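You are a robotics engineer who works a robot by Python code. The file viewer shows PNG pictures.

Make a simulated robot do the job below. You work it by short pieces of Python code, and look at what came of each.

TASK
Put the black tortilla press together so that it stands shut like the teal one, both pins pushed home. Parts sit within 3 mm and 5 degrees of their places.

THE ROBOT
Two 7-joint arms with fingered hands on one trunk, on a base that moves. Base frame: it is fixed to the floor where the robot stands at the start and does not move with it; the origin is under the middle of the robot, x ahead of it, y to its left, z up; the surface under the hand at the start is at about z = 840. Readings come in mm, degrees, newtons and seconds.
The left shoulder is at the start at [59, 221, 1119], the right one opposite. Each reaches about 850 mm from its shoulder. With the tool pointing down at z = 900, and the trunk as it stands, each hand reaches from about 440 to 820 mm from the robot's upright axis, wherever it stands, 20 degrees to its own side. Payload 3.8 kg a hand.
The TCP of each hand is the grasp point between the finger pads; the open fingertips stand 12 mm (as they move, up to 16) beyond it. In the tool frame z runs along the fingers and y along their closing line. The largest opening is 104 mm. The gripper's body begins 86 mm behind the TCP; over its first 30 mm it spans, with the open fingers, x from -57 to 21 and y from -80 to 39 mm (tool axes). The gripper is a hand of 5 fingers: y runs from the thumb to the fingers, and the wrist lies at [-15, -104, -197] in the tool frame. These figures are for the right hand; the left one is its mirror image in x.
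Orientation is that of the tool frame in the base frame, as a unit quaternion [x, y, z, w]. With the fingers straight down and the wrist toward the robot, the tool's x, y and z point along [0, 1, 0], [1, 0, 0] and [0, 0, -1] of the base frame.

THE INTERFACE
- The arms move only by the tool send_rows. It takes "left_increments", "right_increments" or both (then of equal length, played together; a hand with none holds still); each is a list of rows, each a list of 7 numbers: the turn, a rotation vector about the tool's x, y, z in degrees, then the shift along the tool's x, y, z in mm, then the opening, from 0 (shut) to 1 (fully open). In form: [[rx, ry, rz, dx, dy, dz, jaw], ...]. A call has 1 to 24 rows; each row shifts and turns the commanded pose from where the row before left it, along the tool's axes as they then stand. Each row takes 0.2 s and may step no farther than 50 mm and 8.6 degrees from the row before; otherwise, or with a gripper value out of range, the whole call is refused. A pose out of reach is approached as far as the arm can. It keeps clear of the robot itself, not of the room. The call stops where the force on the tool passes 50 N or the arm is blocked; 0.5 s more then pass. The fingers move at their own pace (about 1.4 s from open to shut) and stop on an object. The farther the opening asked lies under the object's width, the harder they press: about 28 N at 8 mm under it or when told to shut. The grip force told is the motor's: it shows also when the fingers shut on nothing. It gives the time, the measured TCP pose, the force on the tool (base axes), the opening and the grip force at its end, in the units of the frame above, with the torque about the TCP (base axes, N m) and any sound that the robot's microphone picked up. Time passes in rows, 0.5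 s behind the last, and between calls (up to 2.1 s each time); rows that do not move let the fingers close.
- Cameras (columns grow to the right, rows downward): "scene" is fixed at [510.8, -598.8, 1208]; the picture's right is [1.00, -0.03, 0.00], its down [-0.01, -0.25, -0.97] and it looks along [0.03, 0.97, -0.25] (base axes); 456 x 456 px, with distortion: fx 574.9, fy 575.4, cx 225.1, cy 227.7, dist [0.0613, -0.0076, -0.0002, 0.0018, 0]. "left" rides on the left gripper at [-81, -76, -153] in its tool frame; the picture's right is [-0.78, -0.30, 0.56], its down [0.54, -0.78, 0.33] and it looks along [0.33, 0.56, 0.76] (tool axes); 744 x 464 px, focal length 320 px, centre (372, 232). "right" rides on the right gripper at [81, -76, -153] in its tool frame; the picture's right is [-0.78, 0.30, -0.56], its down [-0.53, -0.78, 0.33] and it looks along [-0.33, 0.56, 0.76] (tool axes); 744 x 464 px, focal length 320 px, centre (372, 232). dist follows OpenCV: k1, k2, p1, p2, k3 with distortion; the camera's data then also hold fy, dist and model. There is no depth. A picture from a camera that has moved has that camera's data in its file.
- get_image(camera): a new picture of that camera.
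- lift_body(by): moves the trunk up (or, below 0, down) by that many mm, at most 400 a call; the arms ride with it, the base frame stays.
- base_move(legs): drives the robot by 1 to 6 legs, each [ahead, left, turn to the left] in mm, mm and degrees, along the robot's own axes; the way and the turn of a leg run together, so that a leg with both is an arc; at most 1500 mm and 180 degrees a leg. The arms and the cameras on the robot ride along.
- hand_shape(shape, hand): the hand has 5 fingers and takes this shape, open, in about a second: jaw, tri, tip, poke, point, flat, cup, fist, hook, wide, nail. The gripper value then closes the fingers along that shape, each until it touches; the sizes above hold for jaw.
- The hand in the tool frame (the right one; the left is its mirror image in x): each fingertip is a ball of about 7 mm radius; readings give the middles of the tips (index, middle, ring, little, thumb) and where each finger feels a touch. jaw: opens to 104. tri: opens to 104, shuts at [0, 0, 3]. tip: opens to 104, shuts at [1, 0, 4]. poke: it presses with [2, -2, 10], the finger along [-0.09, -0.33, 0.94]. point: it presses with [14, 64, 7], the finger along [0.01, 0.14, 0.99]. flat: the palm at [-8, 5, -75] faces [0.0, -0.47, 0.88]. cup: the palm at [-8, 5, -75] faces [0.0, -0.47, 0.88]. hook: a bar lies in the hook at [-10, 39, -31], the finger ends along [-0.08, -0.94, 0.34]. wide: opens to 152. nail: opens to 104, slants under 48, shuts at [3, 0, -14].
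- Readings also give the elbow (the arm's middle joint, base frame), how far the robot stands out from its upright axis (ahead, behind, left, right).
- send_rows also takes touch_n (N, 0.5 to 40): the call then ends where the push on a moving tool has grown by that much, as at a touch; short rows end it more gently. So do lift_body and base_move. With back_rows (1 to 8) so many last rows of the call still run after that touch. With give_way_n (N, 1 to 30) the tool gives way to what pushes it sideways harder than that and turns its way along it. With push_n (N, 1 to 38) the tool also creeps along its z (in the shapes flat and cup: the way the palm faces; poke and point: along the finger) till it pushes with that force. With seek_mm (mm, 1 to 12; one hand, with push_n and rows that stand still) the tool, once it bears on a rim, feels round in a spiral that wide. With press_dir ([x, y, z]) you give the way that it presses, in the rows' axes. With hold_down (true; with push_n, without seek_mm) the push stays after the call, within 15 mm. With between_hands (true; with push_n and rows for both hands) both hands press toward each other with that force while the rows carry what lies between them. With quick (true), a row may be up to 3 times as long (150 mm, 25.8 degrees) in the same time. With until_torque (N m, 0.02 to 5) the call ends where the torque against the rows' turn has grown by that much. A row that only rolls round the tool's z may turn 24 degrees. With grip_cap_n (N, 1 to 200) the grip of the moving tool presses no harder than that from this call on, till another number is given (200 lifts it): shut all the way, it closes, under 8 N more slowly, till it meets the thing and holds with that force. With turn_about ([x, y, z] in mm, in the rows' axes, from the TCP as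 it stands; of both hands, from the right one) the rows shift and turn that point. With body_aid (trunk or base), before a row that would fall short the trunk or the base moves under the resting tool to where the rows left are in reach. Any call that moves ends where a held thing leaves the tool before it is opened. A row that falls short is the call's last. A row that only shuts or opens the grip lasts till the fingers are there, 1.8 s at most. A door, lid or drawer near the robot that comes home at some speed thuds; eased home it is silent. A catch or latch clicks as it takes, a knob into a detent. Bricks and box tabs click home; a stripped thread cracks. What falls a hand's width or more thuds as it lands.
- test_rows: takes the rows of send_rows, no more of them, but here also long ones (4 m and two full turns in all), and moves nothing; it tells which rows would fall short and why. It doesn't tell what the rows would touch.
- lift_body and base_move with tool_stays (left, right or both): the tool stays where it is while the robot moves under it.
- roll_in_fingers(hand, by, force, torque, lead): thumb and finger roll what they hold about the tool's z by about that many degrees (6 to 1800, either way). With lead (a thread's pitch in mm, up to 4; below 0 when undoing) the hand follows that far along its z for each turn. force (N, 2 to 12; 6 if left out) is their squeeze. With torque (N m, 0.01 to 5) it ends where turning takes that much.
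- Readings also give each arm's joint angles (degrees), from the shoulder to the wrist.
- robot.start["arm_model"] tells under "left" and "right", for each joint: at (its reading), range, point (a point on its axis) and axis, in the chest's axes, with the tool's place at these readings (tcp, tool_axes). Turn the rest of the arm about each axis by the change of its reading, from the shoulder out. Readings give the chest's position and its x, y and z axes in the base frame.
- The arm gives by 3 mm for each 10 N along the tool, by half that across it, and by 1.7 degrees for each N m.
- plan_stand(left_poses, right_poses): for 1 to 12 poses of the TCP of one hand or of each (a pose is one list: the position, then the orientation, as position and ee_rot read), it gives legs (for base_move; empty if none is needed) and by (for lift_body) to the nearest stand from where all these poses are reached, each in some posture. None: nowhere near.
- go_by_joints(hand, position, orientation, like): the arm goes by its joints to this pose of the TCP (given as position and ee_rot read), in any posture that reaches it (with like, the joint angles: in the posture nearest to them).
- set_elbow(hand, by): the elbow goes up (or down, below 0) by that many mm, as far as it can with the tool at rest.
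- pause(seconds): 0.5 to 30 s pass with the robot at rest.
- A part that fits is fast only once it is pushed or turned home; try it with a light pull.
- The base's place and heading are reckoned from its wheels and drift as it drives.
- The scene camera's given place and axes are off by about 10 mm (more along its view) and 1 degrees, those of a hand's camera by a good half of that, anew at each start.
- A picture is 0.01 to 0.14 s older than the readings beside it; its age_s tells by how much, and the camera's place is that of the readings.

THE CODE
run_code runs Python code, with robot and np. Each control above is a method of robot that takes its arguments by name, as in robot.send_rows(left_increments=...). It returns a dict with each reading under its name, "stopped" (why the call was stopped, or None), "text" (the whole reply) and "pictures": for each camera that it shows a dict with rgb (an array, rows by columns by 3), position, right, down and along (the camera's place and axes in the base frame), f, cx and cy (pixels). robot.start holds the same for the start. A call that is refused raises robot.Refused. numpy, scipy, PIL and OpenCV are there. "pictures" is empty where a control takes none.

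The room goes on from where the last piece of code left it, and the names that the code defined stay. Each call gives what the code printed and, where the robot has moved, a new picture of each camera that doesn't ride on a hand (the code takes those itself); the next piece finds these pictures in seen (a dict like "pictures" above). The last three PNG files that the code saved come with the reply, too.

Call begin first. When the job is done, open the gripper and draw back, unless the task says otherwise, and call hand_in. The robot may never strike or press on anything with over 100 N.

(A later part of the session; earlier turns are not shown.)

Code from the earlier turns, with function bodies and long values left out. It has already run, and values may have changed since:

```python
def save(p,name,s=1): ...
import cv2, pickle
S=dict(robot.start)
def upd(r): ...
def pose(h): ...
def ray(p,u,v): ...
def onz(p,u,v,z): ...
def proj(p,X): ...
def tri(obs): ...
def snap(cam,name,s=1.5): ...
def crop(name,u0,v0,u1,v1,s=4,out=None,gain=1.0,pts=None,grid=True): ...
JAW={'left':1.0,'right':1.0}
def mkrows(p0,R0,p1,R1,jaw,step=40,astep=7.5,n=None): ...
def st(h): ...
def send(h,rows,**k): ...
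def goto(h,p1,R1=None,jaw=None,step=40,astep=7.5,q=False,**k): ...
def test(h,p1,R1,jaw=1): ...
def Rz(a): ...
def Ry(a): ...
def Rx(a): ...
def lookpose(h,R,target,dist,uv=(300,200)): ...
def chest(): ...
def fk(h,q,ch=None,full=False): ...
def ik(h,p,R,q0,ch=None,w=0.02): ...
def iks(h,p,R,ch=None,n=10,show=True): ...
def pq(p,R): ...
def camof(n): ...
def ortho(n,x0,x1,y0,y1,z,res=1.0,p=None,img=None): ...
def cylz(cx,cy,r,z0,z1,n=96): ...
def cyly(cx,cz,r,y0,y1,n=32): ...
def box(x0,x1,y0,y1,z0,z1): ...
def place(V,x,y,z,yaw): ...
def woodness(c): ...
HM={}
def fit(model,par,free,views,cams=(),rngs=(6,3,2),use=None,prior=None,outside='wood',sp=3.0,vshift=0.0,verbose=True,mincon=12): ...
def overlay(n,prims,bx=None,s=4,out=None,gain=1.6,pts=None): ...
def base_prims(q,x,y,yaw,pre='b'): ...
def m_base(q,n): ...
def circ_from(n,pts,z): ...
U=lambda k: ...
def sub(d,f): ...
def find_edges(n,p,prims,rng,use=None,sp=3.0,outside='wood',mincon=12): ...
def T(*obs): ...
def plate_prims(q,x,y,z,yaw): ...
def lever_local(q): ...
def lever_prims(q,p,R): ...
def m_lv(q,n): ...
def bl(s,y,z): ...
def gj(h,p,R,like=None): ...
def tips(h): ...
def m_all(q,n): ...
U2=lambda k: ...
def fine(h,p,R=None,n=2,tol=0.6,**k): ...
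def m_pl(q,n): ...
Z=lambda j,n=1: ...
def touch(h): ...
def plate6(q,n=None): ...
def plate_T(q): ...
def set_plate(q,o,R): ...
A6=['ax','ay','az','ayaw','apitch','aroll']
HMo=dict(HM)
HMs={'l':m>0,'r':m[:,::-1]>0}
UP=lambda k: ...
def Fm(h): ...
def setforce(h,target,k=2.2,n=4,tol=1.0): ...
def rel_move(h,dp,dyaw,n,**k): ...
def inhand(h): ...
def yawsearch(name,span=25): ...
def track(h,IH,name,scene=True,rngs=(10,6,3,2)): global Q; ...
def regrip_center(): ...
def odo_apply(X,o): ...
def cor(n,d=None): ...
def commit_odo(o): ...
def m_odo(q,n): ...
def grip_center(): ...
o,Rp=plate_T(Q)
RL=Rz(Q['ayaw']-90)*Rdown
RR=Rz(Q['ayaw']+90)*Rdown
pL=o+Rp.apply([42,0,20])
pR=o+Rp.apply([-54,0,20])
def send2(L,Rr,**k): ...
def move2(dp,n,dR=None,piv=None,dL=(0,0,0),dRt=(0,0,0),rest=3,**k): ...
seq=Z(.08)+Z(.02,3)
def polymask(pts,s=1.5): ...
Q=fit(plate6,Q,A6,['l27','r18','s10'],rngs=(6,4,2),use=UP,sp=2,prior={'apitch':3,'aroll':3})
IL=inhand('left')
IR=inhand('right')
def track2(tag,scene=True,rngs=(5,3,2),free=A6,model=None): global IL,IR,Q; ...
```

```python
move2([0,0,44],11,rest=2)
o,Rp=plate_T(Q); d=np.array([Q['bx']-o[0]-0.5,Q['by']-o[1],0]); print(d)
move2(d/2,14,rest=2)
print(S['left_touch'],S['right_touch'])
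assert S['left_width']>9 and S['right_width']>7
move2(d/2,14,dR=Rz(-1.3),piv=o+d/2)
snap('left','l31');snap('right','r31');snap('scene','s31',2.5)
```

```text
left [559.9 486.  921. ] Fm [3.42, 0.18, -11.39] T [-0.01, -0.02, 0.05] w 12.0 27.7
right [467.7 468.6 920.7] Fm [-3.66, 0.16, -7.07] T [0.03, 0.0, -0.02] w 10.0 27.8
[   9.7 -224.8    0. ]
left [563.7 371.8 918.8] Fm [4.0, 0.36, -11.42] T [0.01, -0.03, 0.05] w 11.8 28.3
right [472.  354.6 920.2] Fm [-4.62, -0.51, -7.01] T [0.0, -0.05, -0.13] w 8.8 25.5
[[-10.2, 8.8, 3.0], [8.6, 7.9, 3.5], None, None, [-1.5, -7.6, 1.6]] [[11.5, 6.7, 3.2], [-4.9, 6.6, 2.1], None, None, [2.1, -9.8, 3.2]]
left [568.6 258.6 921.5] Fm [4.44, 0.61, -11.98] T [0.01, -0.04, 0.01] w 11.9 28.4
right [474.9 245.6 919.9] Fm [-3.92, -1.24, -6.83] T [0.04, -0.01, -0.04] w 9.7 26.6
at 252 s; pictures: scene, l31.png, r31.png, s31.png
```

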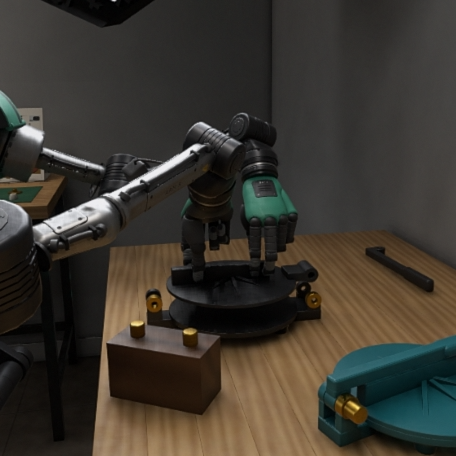

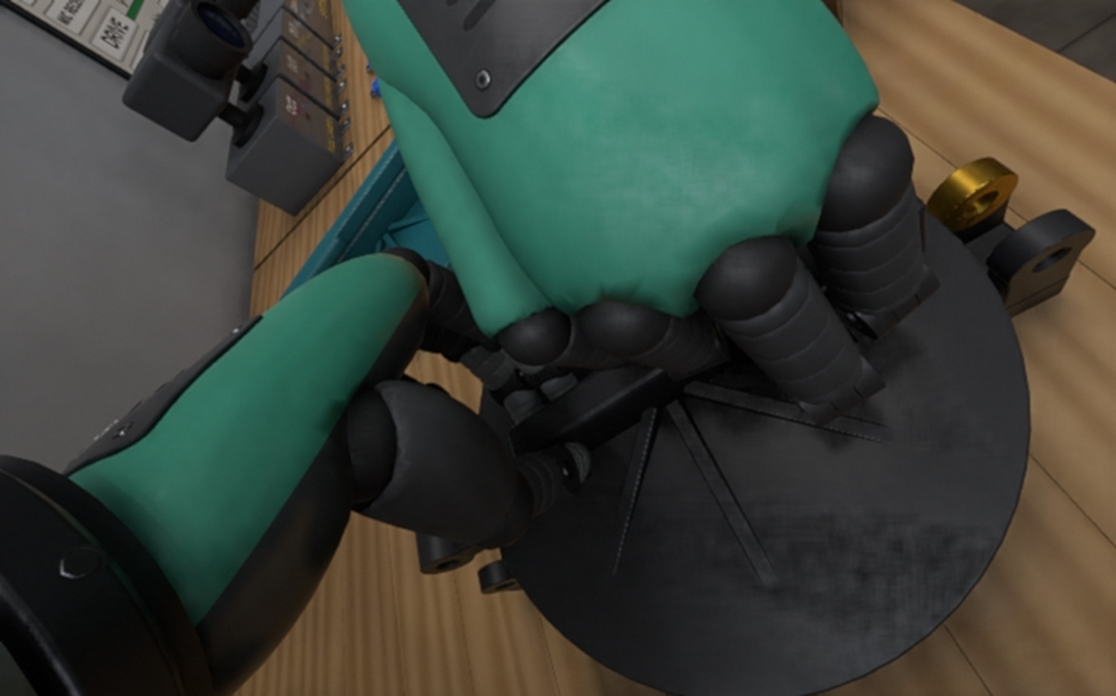

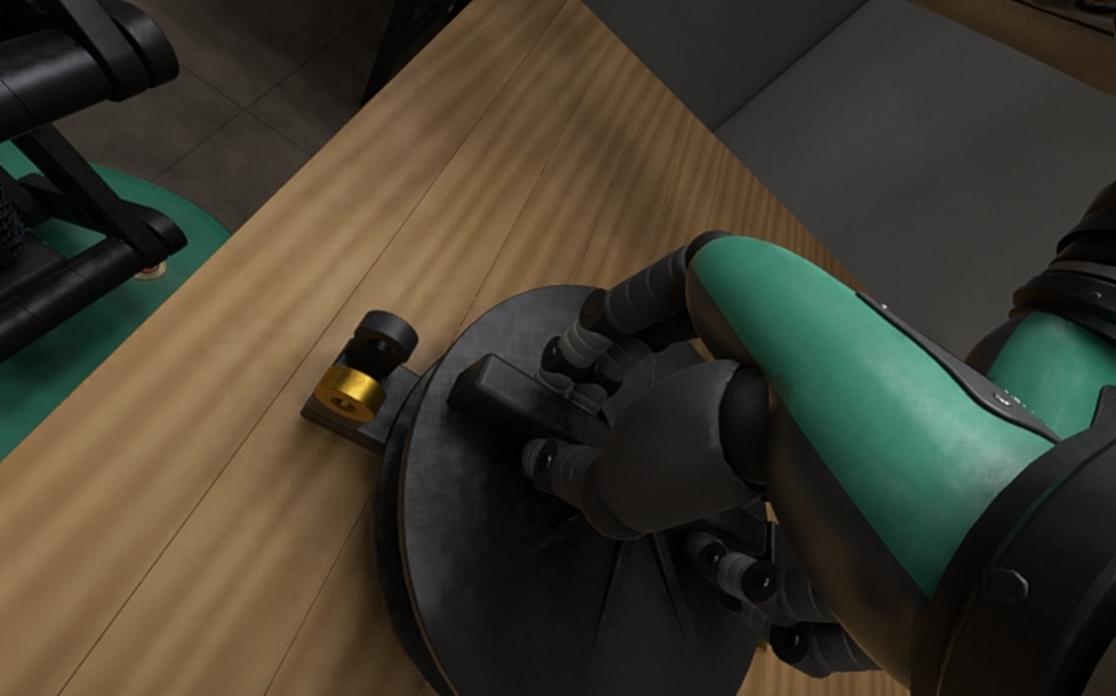

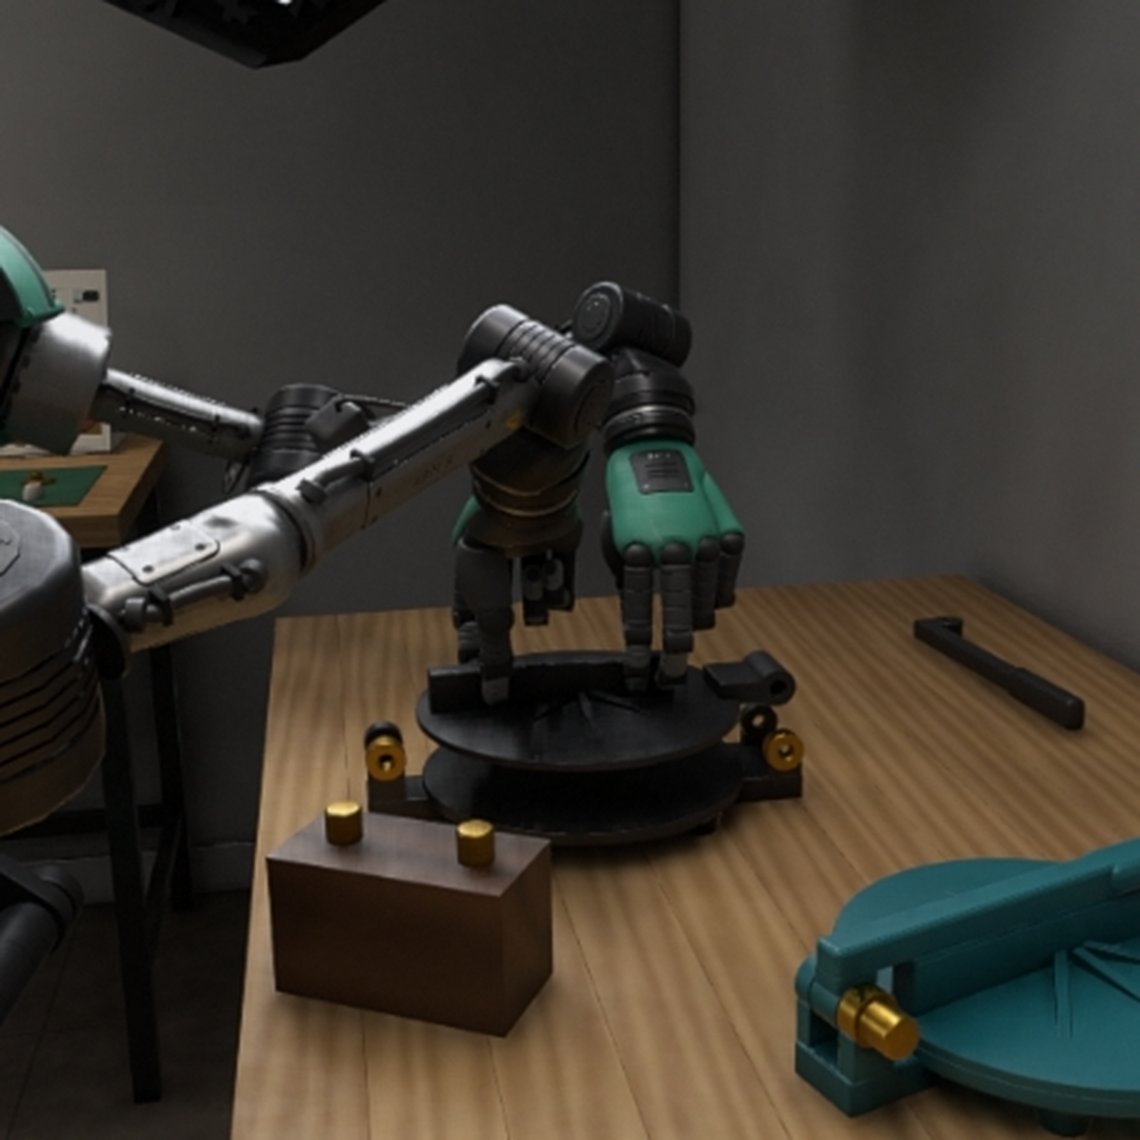

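```python
VM={}
_fe2=find_edges
def find_edges(n,*a,**k):
    if n in VM:
        old=HM.get(n[0]); HM[n[0]]=VM[n]
        try: return _fe2(n,*a,**k)
        finally:
            if old is None: del HM[n[0]]
            else: HM[n[0]]=old
    return _fe2(n,*a,**k)
pre=['l0','l1','l2','l3','l4','l5','l6','l7','r0','r1','r2','r4','r5','r6','r7','r8','r9','r12']
for n in pre+['l22','r13','l8']: VM[n]=HMo[n[0]]
for n in('l24','r14','r15','l9'): VM[n]=HMs[n[0]]|HMo[n[0]]
for n in('r16','r17'): VM[n]=HM['r']|polymask([(500,330),(620,330),(620,560),(500,560)])
for n in('l25','l26'): VM[n]=HM['l']|polymask([(860,0),(1116,0),(1116,380),(860,380)])
Q.update(bx0=529.94,by0=251.87,byaw0=7.81,tx0=733.99,ty0=-2.51,p2x=594.3,p2y=525.6,p2a=63,p3x=518.45,p3y=478.55,p3a=9.26)
def m_cal(q,n):
    if n in pre or n in('l8','l9'):
        d=base_prims(q,q['bx0'],q['by0'],q['byaw0'])
        if n!='r12': d.update(plate_prims(q,q['px'],q['py'],840,q['pyaw']))
        d['tdisc']=cylz(q['tx0'],q['ty0'],q['Rb'],q['zb0'],q['zb1']+q['tp'])
    else:
        d=base_prims(q,q['bx'],q['by'],q['byaw']); k='p2' if n in('l22','r13') else 'p3'
        d.update(plate_prims(q,q[k+'x'],q[k+'y'],840,q[k+'a']))
    return d
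SHAD=0.7
cv=pre+['l8','l9','l22','r13','l24','r14','r15','r16','r17','l25','l26']
Q=fit(m_cal,Q,['bx0','by0','byaw0','bx','by','byaw','Rb','zb1','px','py','pyaw','tx0','ty0','p2x','p2y','p2a','p3x','p3y','p3a','zf','zn'],cv,cams=('left','right'),rngs=(3,2,1.5),use=U2,sp=4,vshift=0.25)
```

```text
{'l0': (154, 0.17), 'l1': (165, 0.14), 'l2': (80, 0.1), 'l3': (132, 0.15), 'l4': (144, 0.17), 'l5': (188, 0.13), 'l6': (171, 0.13), 'l7': (186, 0.17), 'r0': (85, 0.39), 'r1': (103, 0.15), 'r2': (108, 0.11), 'r4': (102, 0.11), 'r5': (227, 0.18), 'r6': (237, 0.16), 'r7': (200, 0.29), 'r8': (199, 0.23), 'r9': (59, 0.06), 'r12': (34, 0.15), 'l8': (135, 0.19), 'l9': (147, 0.29), 'l22': (169, 0.1), 'r13': (53, 0.13), 'l24': (166, 0.12), 'r14': (90, 0.15), 'r15': (87, 0.22), 'r16': (29, 0.13), 'r17': (53, 0.15), 'l25': (100, 0.31), 'l26': (88, 0.38)}
{'bx0': 530.13, 'by0': 251.48, 'byaw0': 7.85, 'bx': 527.44, 'by': 252.62, 'byaw': 8.17, 'Rb': 99.74, 'zb1': 861.31, 'px': 654.77, 'py': 532.4, 'pyaw': 116.45, 'tx0': 734.2, 'ty0': -2.78, 'p2x': 593.58, 'p2y': 525.21, 'p2a': 63.77, 'p3x': 517.35, 'p3y': 477.61, 'p3a': 9.29, 'zf': 871.62, 'zn': 881.89}
left [2.06, 0.12, 0.29, -0.37, -0.37, 0.24]
right [0.08, 4.79, 1.19, -0.0, 0.24, 0.42]
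{'l0': [-0.3, -1.0], 'l1': [0.6, 0.8], 'l2': [-0.3, 0.6], 'l3': [-0.8, -0.1], 'l4': [-0.1, 0.1], 'l5': [-0.6, -0.9], 'l6': [-0.6, -0.4], 'l7': [0.5, -0.1], 'r0': [1.0, -0.9], 'r1': [1.1, 0.6], 'r2': [-0.3, -0.1], 'r4': [0.5, 0.6], 'r5': [1.1, 0.1], 'r6': [0.6, 0.0], 'r7': [-0.1, -1.3], 'r8': [-0.1, 0.1], 'r9': [0.0, -1.0], 'r12': [-1.3, -0.2], 'l8': [0.1, 0.6], 'l9': [1.6, -0.0], 'l22': [-1.0, 0.0], 'r13': [-0.0, -0.1], 'l24': [-0.8, 1.4], 'r14': [1.4, -0.1], 'r15': [-0.3, -0.2], 'r16': [-2.1, -0.0], 'r17': [-1.9, 0.2], 'l25': [0.3, 3.3], 'l26': [-0.9, -1.6]}
at 252 s; pictures: none, as the robot has not moved
```

```python
move2([0,0,-10],4,rest=2)
def m_both(q,n):
    d=base_prims(q,q['bx'],q['by'],q['byaw']); d.update(plate6(q)); return d
U3=lambda k:k in('bdisc','pdisc','bfe1','bfe2','bne1','bne2','plug','pneck')
def rel():
    o,Rp=plate_T(Q); B=Rz(Q['byaw']); b=np.array([Q['bx'],Q['by'],Q['zb1']])
    c_=B.inv().apply(o-b); l=B.inv().apply(o+Rp.apply([122,0,10.5])-b)-[122,0,10.5]
    print('centre rel',np.round(c_,2),'lug rel',np.round(l,2),'dyaw %.2f pitch %.2f roll %.2f'%(Q['ayaw']-Q['byaw'],Q['apitch'],Q['aroll'])); return c_,l
SHAD=0.0
def track3(tag,rngs=(5,3,2)):
    global Q,IL,IR
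    pl,Rl=pose('left');pr_,Rr=pose('right')
    a=pl+Rl.apply(IL[0]); b=pr_+Rr.apply(IR[0]); set_plate(Q,(a+b)/2,Rl*IL[1])
    v=['l'+tag,'r'+tag,'s'+tag]; snap('left',v[0],0); snap('right',v[1],0); snap('scene',v[2],0)
    Q=fit(m_both,Q,A6,v,rngs=rngs,use=U3,sp=1.5,prior={'apitch':2,'aroll':2},vshift=0.4)
    IL=inhand('left');IR=inhand('right');print('in hands',IL[0],IR[0]); return rel()
Q['az']+=2; Q['apitch']=-1
IL=(IL[0]-[0,0,2],IL[1]);IR=(IR[0]-[0,0,2],IR[1])
track3('32')
overlay('l32',m_both(Q,0),out='a.png',s=2.2);overlay('r32',m_both(Q,0),out='b.png',s=2.5);overlay('s32',m_both(Q,0),out='c.png',s=6)
```

```text
left [571.2 257.6 911.3] Fm [5.11, 1.12, -11.62] T [0.01, -0.02, 0.0] w 11.9 28.0
right [473.6 245.1 909.4] Fm [-5.15, -0.43, -7.37] T [0.03, 0.0, -0.02] w 9.8 27.2
{'l32': (410, 0.29), 'r32': (261, 0.42), 's32': (183, 0.46)}
{'ax': 526.23, 'ay': 250.91, 'az': 887.15, 'ayaw': 7.91, 'apitch': -0.18, 'aroll': 0.61}
{'l32': [-2.4, 5.0], 'r32': [1.6, -3.1], 's32': [0.4, -0.1]}
in hands [-45.6   0.2  24. ] [-52.9  -1.5  22.3]
centre rel [-1.4 -1.5 25.8] lug rel [-1.5 -2.2 26.2] dyaw -0.27 pitch -0.18 roll 0.61
at 253 s; pictures: scene, a.png, b.png, c.png
```

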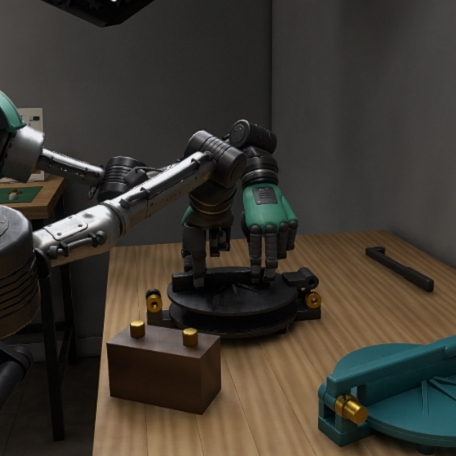

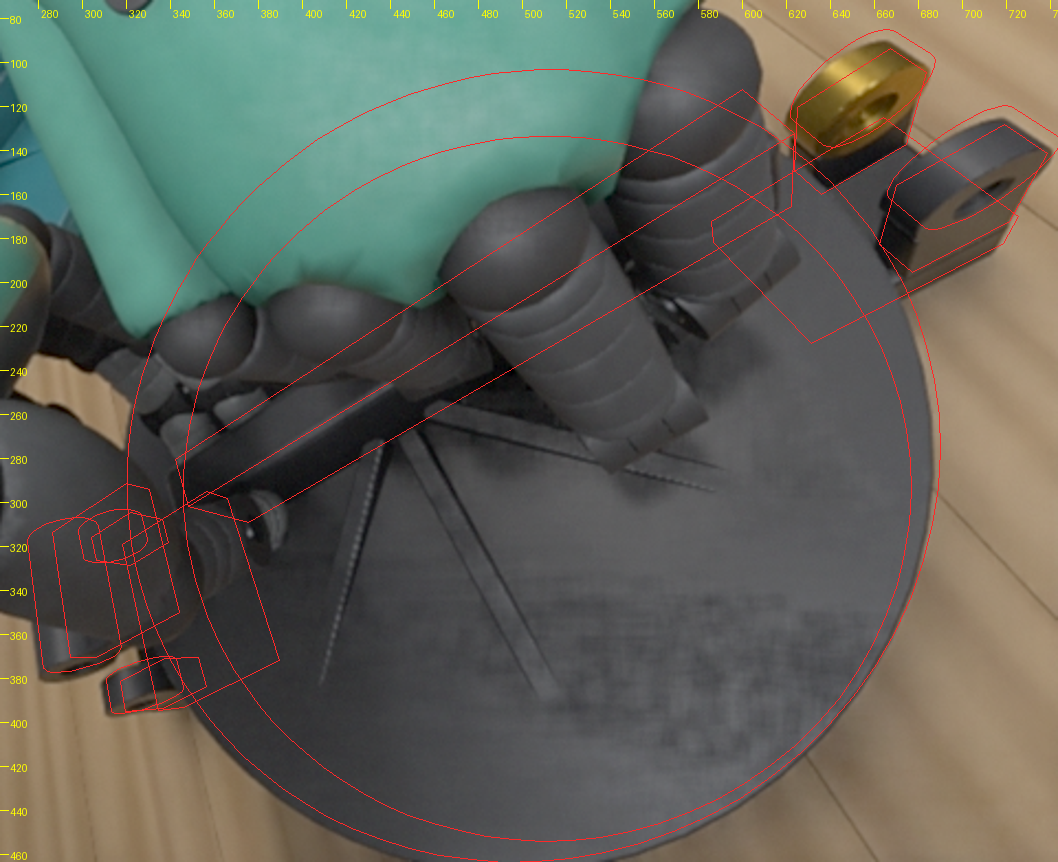

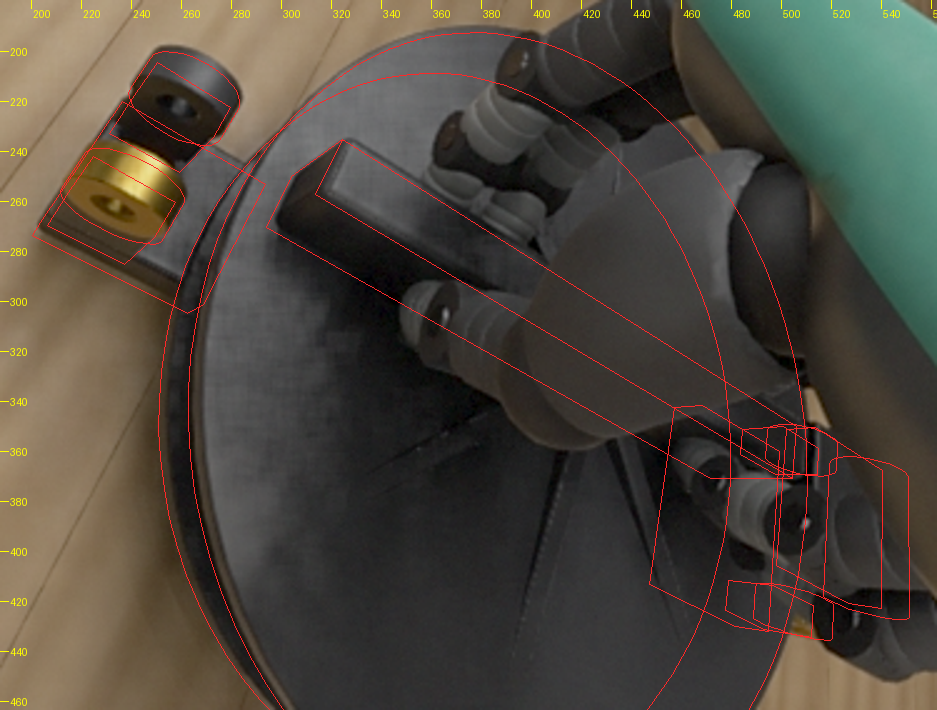

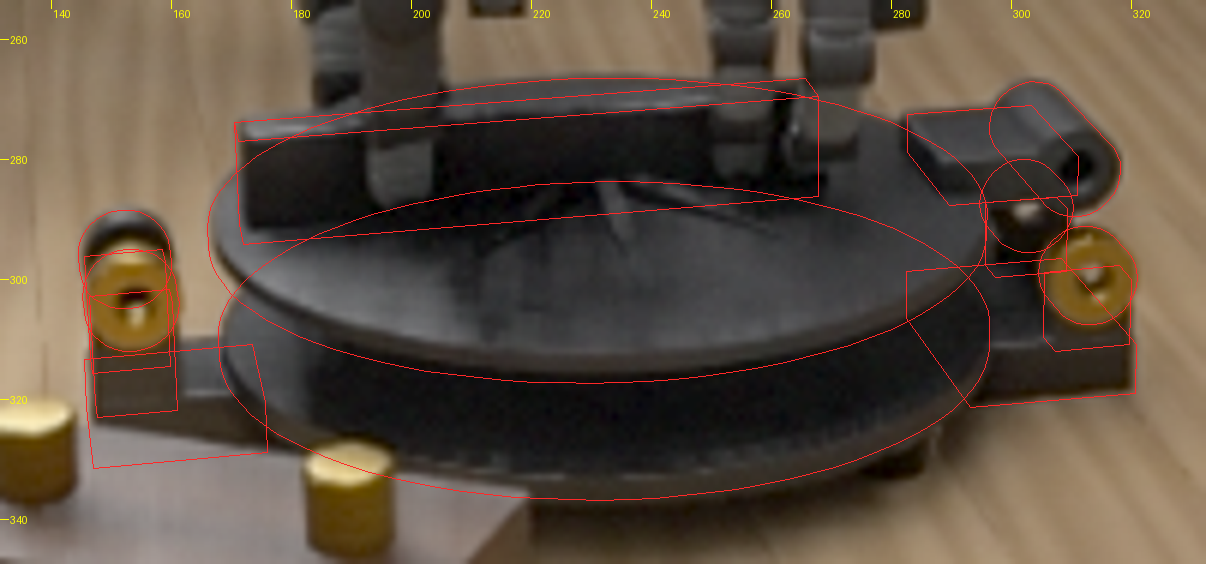

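```python
print(S['robot x, y, heading'],S['chest position'],S['chest axes'])
def m_both(q,n):
    d=base_prims(q,q['bx'],q['by'],q['byaw']); d.update(plate6(q))
    if n and n[0]=='s': d={k:odo_apply(V,[q['ox'],q['oy'],q['oa']]) for k,V in d.items()}
    return d
Q.update(ox=0,oy=0,oa=0,ay=253,ax=527,az=888,by=254.5)
Q=fit(m_both,Q,A6+['bx','by','byaw','ox','oy'],['l32','r32','s32'],rngs=(4,3,2,1.5),use=U3,sp=1.5,prior={'apitch':2,'aroll':2,'ox':2,'oy':2},vshift=0.15)
rel()
overlay('l32',m_both(Q,'l'),bx=(260,330,380,420),out='a.png',s=9,gain=2);overlay('r32',m_both(Q,'r'),out='b.png',s=2.5);overlay('s32',m_both(Q,'s'),out='c.png',s=6)
```

```text
[-3.7, 278.6, 0.0] [22.4, 278.7, 1123.4] [[0.984, 0.0029, -0.178], [-0.003, 1.0, 0.0001], [0.178, 0.0004, 0.984]]
{'l32': (434, 0.18), 'r32': (249, 0.33), 's32': (190, 0.32)}
{'ax': 528.04, 'ay': 252.51, 'az': 887.84, 'ayaw': 8.41, 'apitch': -0.18, 'aroll': 0.73, 'bx': 529.48, 'by': 253.72, 'byaw': 7.89, 'ox': -1.15, 'oy': -2.62}
{'l32': [-0.1, 0.1], 'r32': [-2.3, -2.9], 's32': [-0.0, -0.0]}
centre rel [-1.6 -1.  26.5] lug rel [-1.6 -0.  26.9] dyaw 0.52 pitch -0.18 roll 0.73
at 253 s; pictures: a.png, b.png, c.png
```

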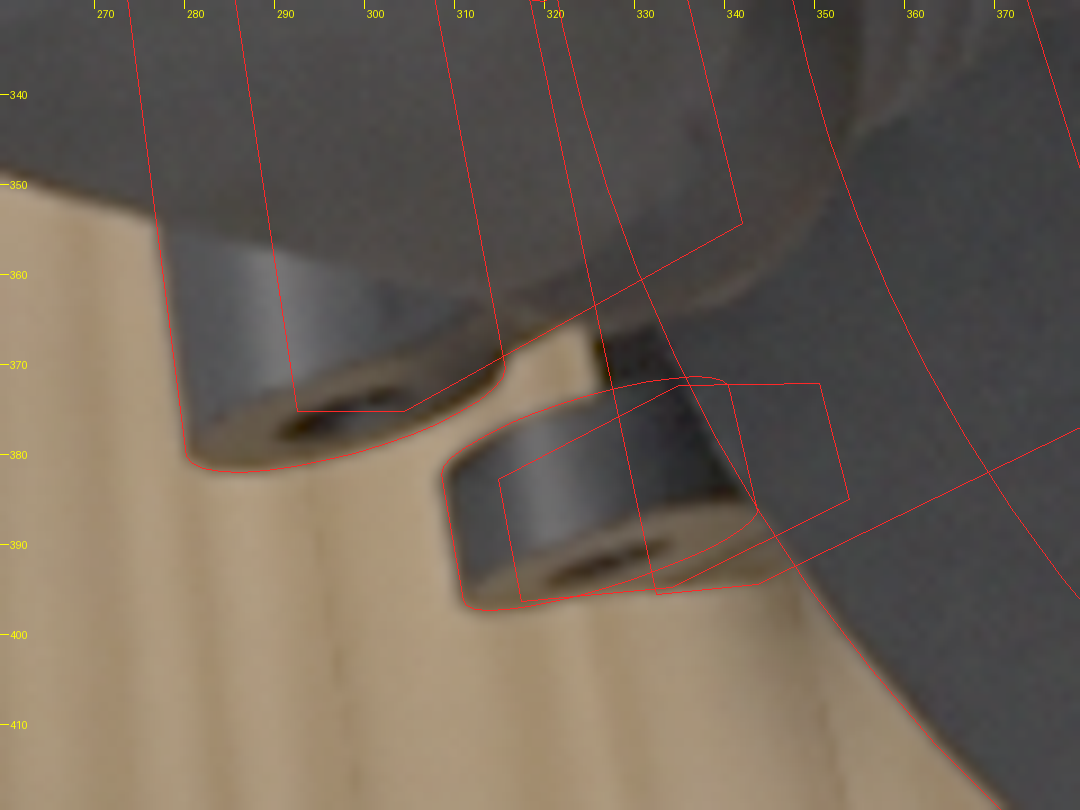

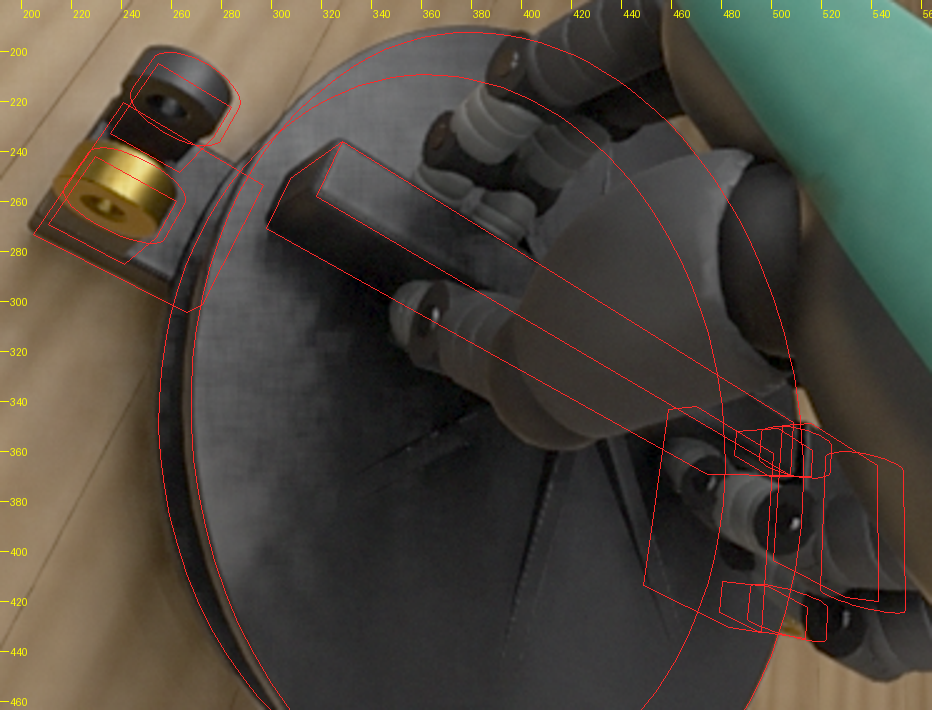

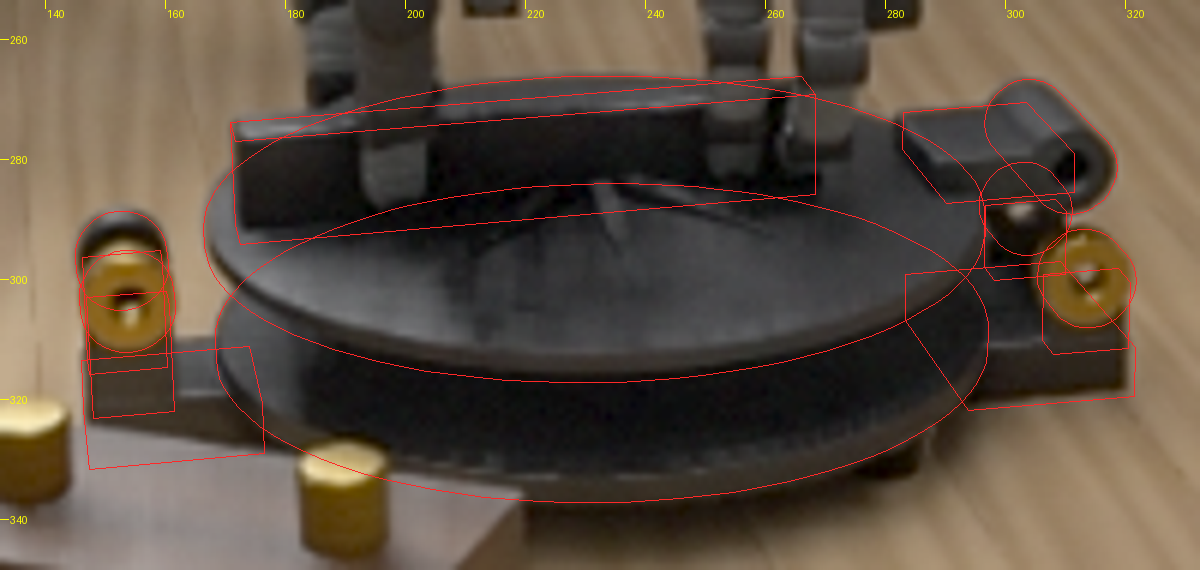

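```python
IL=inhand('left');IR=inhand('right')
B=Rz(Q['byaw'])
move2(B.apply([1.4,0.3,0]),2,dRt=B.apply([0,1.0,0]),rest=2)
move2([0,0,-12],8,touch_n=4,rest=0)
def track3(tag,rngs=(4,3,2,1.5)):
    global Q,IL,IR
    pl,Rl=pose('left');pr_,Rr=pose('right')
    a=pl+Rl.apply(IL[0]); b=pr_+Rr.apply(IR[0]); set_plate(Q,(a+b)/2,Rl*IL[1])
    v=['l'+tag,'r'+tag,'s'+tag]; snap('left',v[0],0); snap('right',v[1],0); snap('scene',v[2],0)
    Q=fit(m_both,Q,A6+['bx','by','byaw','ox','oy'],v,rngs=rngs,use=U3,sp=1.5,prior={'apitch':2,'aroll':2,'ox':1,'oy':1},vshift=0.3)
    IL=inhand('left');IR=inhand('right');print('in hands',IL[0],IR[0]); return rel()
track3('33')
overlay('l33',m_both(Q,'l'),bx=(260,330,380,420),out='a.png',s=9,gain=2);overlay('s33',m_both(Q,'s'),out='c.png',s=6)
```

```text
left [572.  259.2 908.7] Fm [3.34, 1.64, -12.27] T [0.0, -0.04, -0.03] w 11.8 27.7
right [476.2 246.9 911.3] Fm [-2.77, -1.58, -6.64] T [0.03, 0.01, -0.04] w 9.1 24.4
left [570.3 259.  897.6] Fm [2.8, 3.6, -11.8] T [-0.01, -0.02, -0.03] w 11.9 27.8
right [477.2 246.9 898.7] Fm [-3.3, -2.1, -7.0] T [0.02, 0.01, -0.03] w 9.9 26.4
{'l33': (417, 0.21), 'r33': (258, 0.39), 's33': (177, 0.21)}
{'ax': 527.9, 'ay': 252.08, 'az': 873.83, 'ayaw': 8.08, 'apitch': -0.92, 'aroll': 0.95, 'bx': 529.03, 'by': 252.96, 'byaw': 7.95, 'ox': -0.54, 'oy': -3.04}
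{'l33': [3.5, 0.2], 'r33': [-0.2, -2.2], 's33': [0.0, -0.2]}
in hands [-43.    0.8  23.7] [-51.1  -1.7  24.6]
centre rel [-1.2 -0.7 12.5] lug rel [-1.4 -0.6 14.5] dyaw 0.13 pitch -0.92 roll 0.95
at 256 s; pictures: scene, a.png, c.png
```

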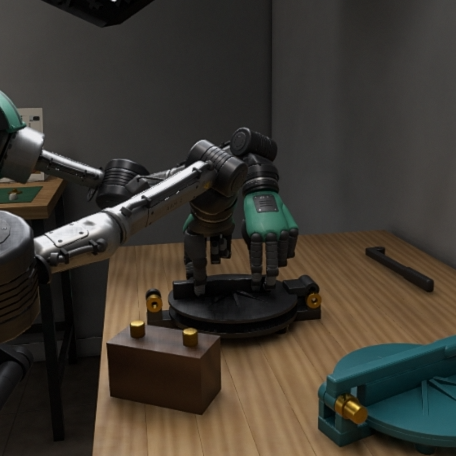

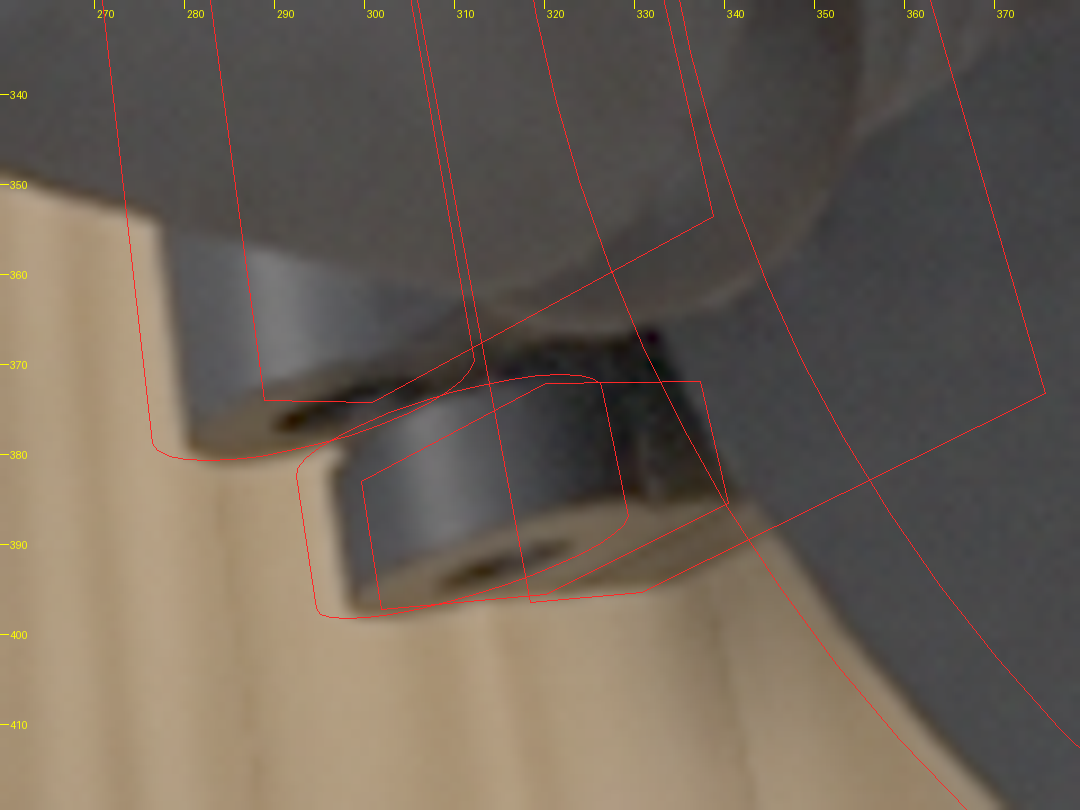

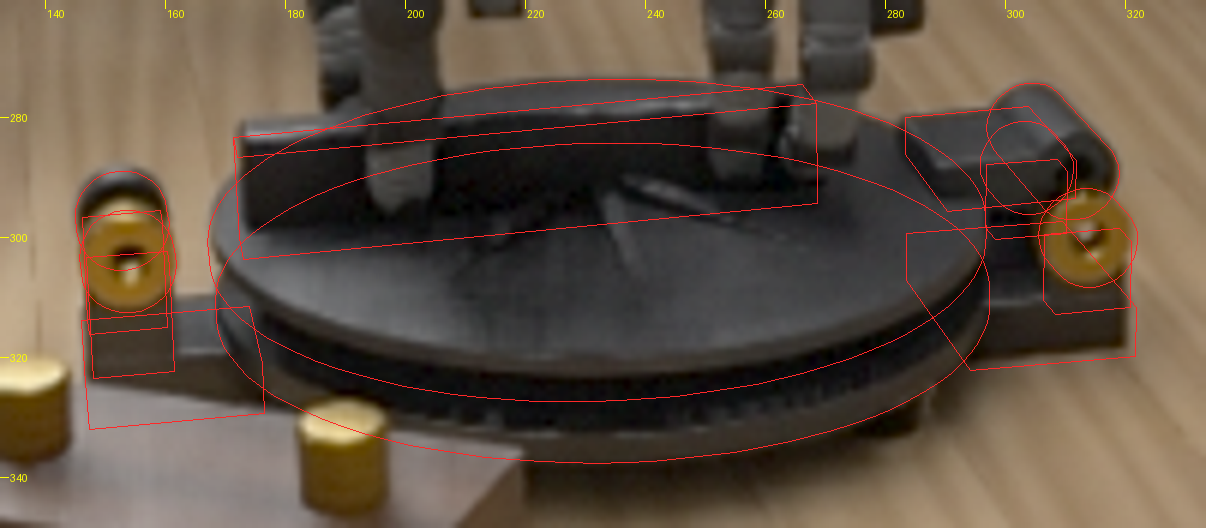

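```python
move2(B.apply([0.8,0.3,-11]),8,touch_n=4,rest=0)
move2([0,0,-7],8,touch_n=4,rest=0)
move2([0,0,0],1,rest=3)
Q['apitch']=0;Q['aroll']=0
track3('34')
crop('l34',260,330,380,420,9,out='a.png',gain=2);crop('s34',270,265,330,325,14,out='b.png',gain=2);crop('r34',190,180,400,400,4.5,out='c.png',gain=2)
```

```text
left [573.8 258.5 887.9] Fm [4.0, 2.3, -11.8] T [-0.02, 0.02, -0.04] w 11.9 28.2
right [479.1 247.  887.3] Fm [-3.2, -1.4, -6.9] T [0.04, 0.03, -0.01] w 9.9 26.3
left [572.4 259.9 884. ] Fm [2.2, 1.2, -12.1] T [0.03, -0.02, -0.01] w 11.6 27.9
right [477.8 245.7 883.3] Fm [-2.6, -0.7, -6.0] T [0.05, 0.01, -0.04] w 10.1 26.8
stopped in row 7 (right hand): the force on the tool changed by as much as was asked; the commanded pose now lies on the row's line, as far along as the tool got
left [572.4 259.8 884.1] Fm [4.08, 1.43, -11.57] T [0.0, -0.03, -0.03] w 11.6 28.0
right [478.7 246.7 883.4] Fm [-4.34, -1.74, -5.51] T [0.06, 0.02, -0.07] w 9.7 26.8
{'l34': (432, 0.23), 'r34': (201, 0.22), 's34': (167, 0.27)}
{'ax': 529.23, 'ay': 253.79, 'az': 860.61, 'ayaw': 8.41, 'apitch': -0.25, 'aroll': 0.71, 'bx': 528.12, 'by': 254.72, 'byaw': 8.15, 'ox': 0.08, 'oy': -3.65}
{'l34': [-2.9, -0.7], 'r34': [-1.7, 0.9], 's34': [0.0, -0.3]}
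in hands [-43.6  -0.1  23.4] [-51.2   0.2  22.5]
centre rel [ 1.  -1.1 -0.7] lug rel [ 0.9 -0.7 -0.2] dyaw 0.26 pitch -0.25 roll 0.71
at 261 s; pictures: scene, a.png, b.png, c.png
```

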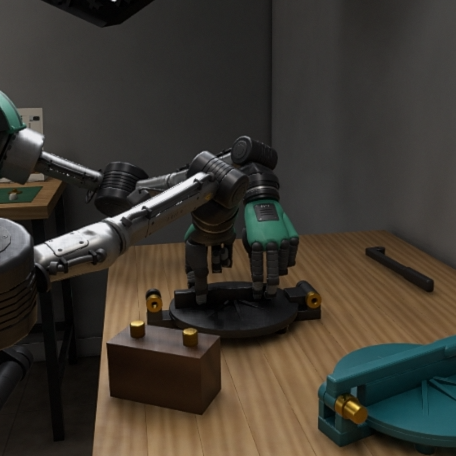

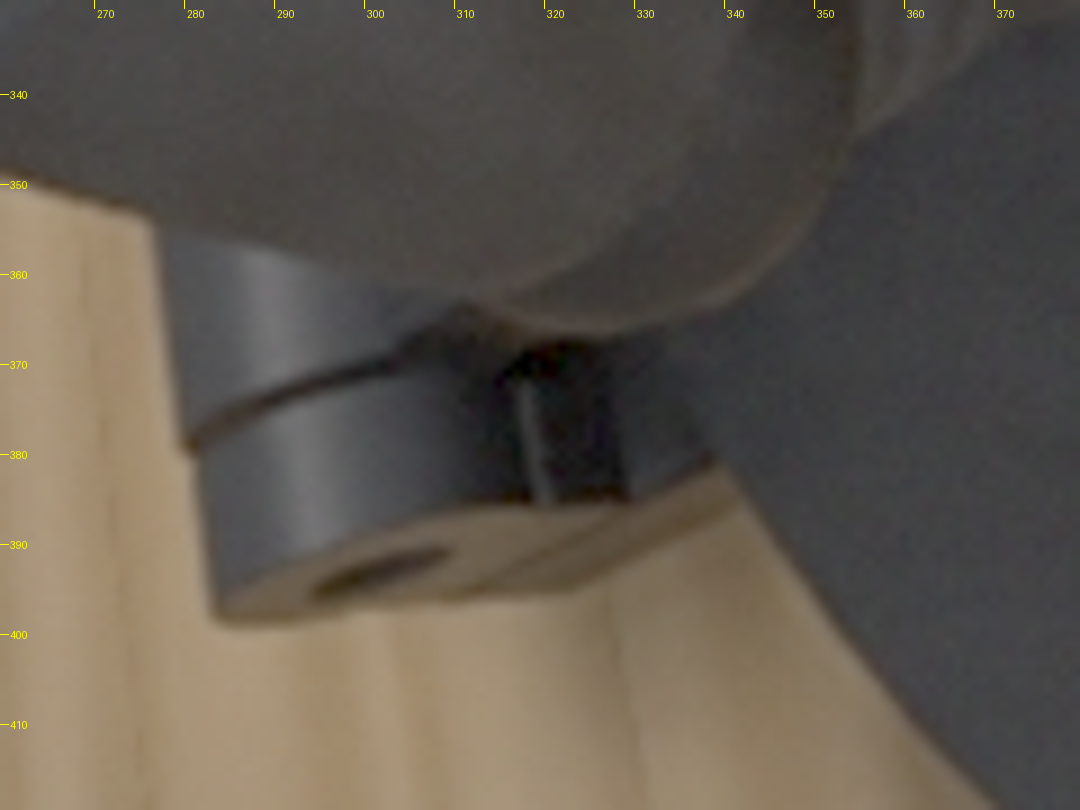

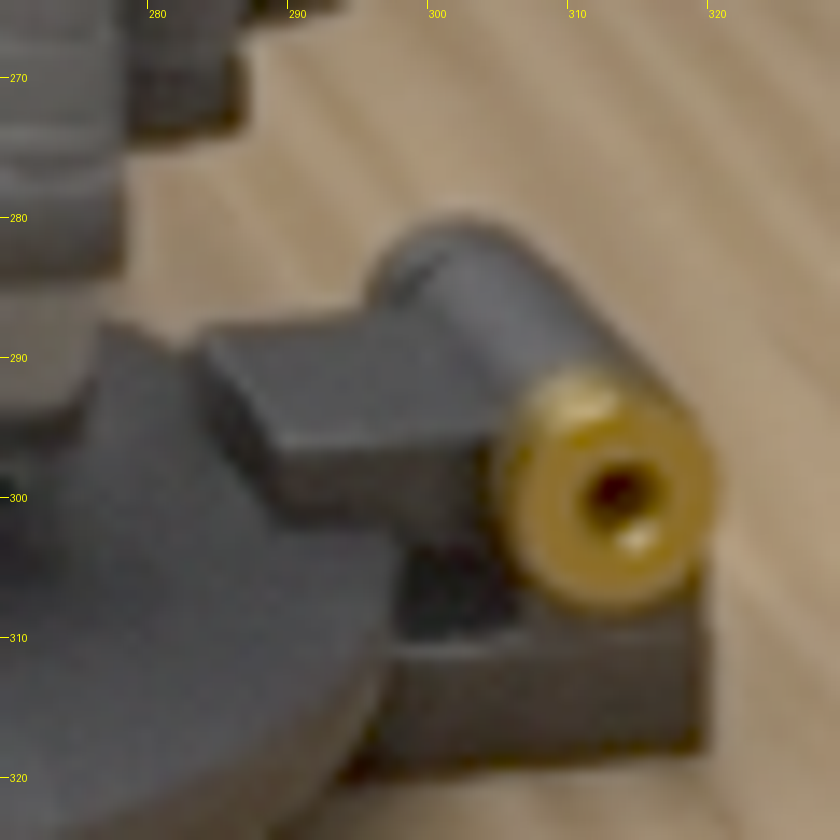

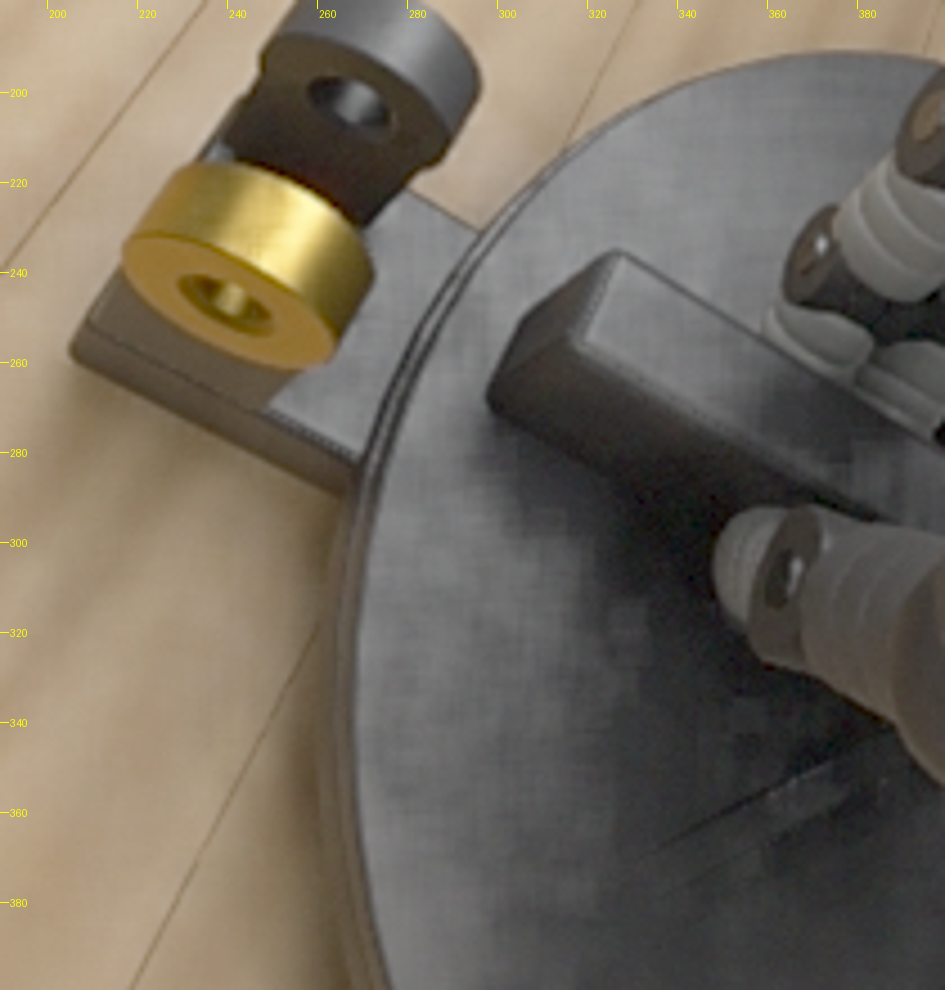

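```python
move2(B.apply([-0.4,0,0]),1,dRt=B.apply([0,0.8,0]),rest=2)
for i in range(6):
    fl,fr=S['left_mean force'][2],S['right_mean force'][2]
    if fl>-2 and fr>-2: break
    move2([0,0,0],2,dL=(0,0,max(-2.5,min(0,fl/3))),dRt=(0,0,max(-2.5,min(0,fr/3))))
crop_=snap('left','l35',0); crop('l35',260,330,380,420,9,out='a.png',gain=2)
```

```text
left [572.1 259.9 884.1] Fm [3.46, 1.99, -11.68] T [0.03, -0.01, -0.02] w 11.6 28.1
right [479.  247.  883.4] Fm [-3.0, -2.4, -5.65] T [0.03, 0.02, -0.16] w 9.5 25.6
left [572.3 259.9 883.9] Fm [1.61, 2.51, -8.02] T [-0.01, -0.02, -0.03] w 11.6 27.5
right [478.6 246.9 883.1] Fm [0.05, -1.27, -1.32] T [0.06, 0.01, -0.12] w 9.5 25.7
left [572.1 259.7 883.7] Fm [3.08, 3.59, -4.64] T [0.01, 0.02, 0.01] w 11.6 27.9
right [477.6 245.8 882.2] Fm [-1.8, -4.66, -0.2] T [0.01, 0.0, -0.03] w 10.3 28.0
left [571.3 259.4 883.8] Fm [4.89, 3.74, -1.8] T [0.0, 0.0, -0.01] w 11.6 28.2
right [477.6 245.8 882.2] Fm [-2.26, -4.77, -0.46] T [0.01, 0.01, -0.07] w 10.3 28.0
at 265 s; pictures: scene, a.png
```

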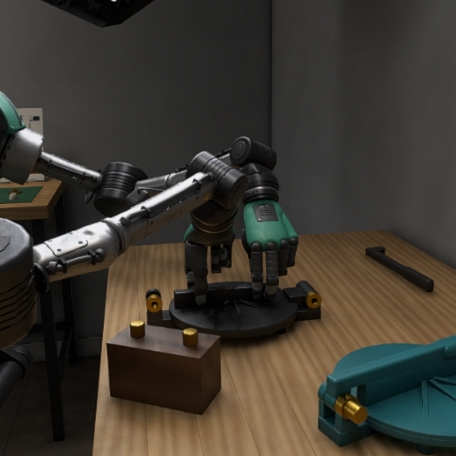

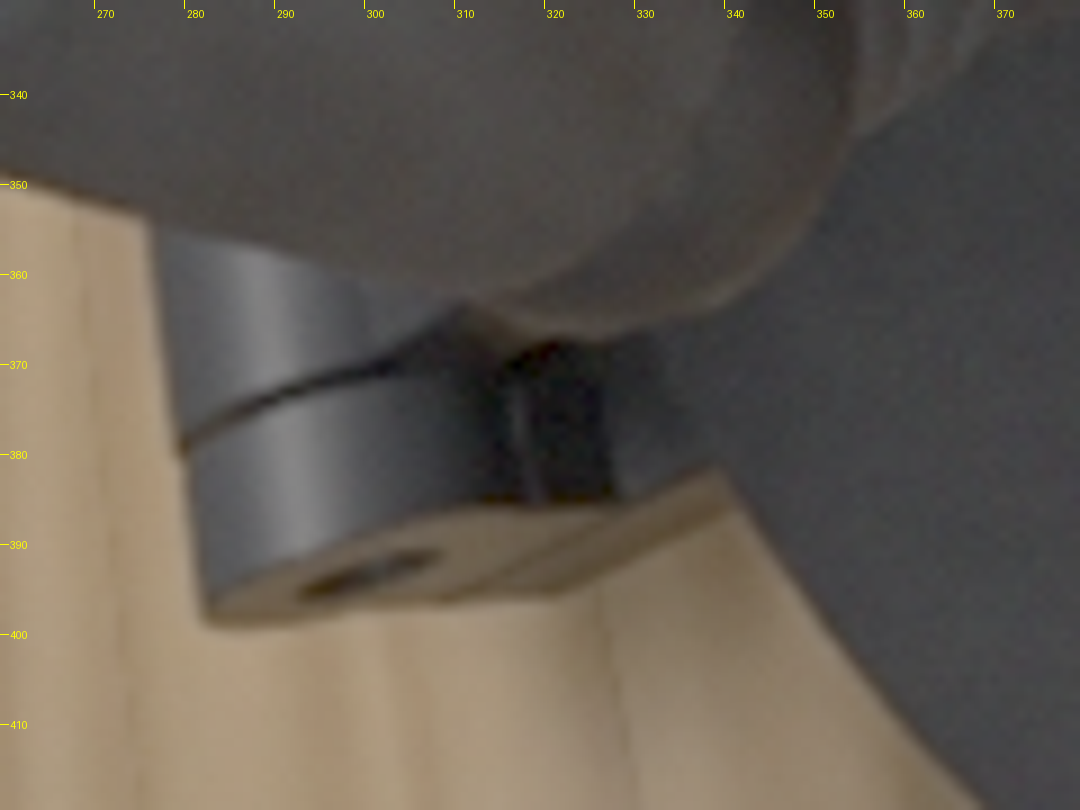

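```python
move2([0,0,0],2,dL=(1.2,1.3,-0.8),dRt=(-0.7,-1.6,0))
seq=Z(.1)+Z(.16)+Z(.22)+Z(.32,3); send2(seq,seq); st('left'); st('right')
assert S['left_width']>25 and S['right_width']>25
move2([0,0,60],8,rest=0)
move2([0,0,50],5,dL=(0,70,0),dRt=(-20,-90,0),rest=0)
snap('left','l36');snap('right','r36');snap('scene','s36',2.5)
```

```text
left [571.5 259.7 883.7] Fm [2.91, 0.12, -0.74] T [-0.02, 0.01, 0.01] w 11.9 28.4
right [477.3 245.5 882.2] Fm [0.65, -0.54, -1.48] T [0.0, 0.0, -0.05] w 10.0 28.0
left pos [572.2 260.7 882.8] F [0.0, -0.3, -0.1] T [0.03, 0.0, -0.02] w 34.5 gf 0.1 stopped None t 270.0
right pos [476.6 246.1 883.8] F [0.1, 0.3, 0.1] T [0.0, 0.03, 0.0] w 31.9 gf 0.1 stopped None t 270.0
left [572.6 259.4 936.2] Fm [-0.2, 1.2, -1.0] T [0.0, -0.03, 0.01] w 34.5 0.1
right [476.1 245.2 941.6] Fm [0.2, 0.5, 0.4] T [0.02, -0.01, 0.04] w 31.9 0.1
left [572.7 330.5 985.1] Fm [0.5, 0.0, 0.2] T [0.0, 0.02, -0.01] w 34.5 0.0
right [455.  156.9 991. ] Fm [-0.5, 0.1, -0.3] T [0.01, 0.01, 0.01] w 31.9 0.0
at 274 s; pictures: scene, l36.png, r36.png, s36.png
```

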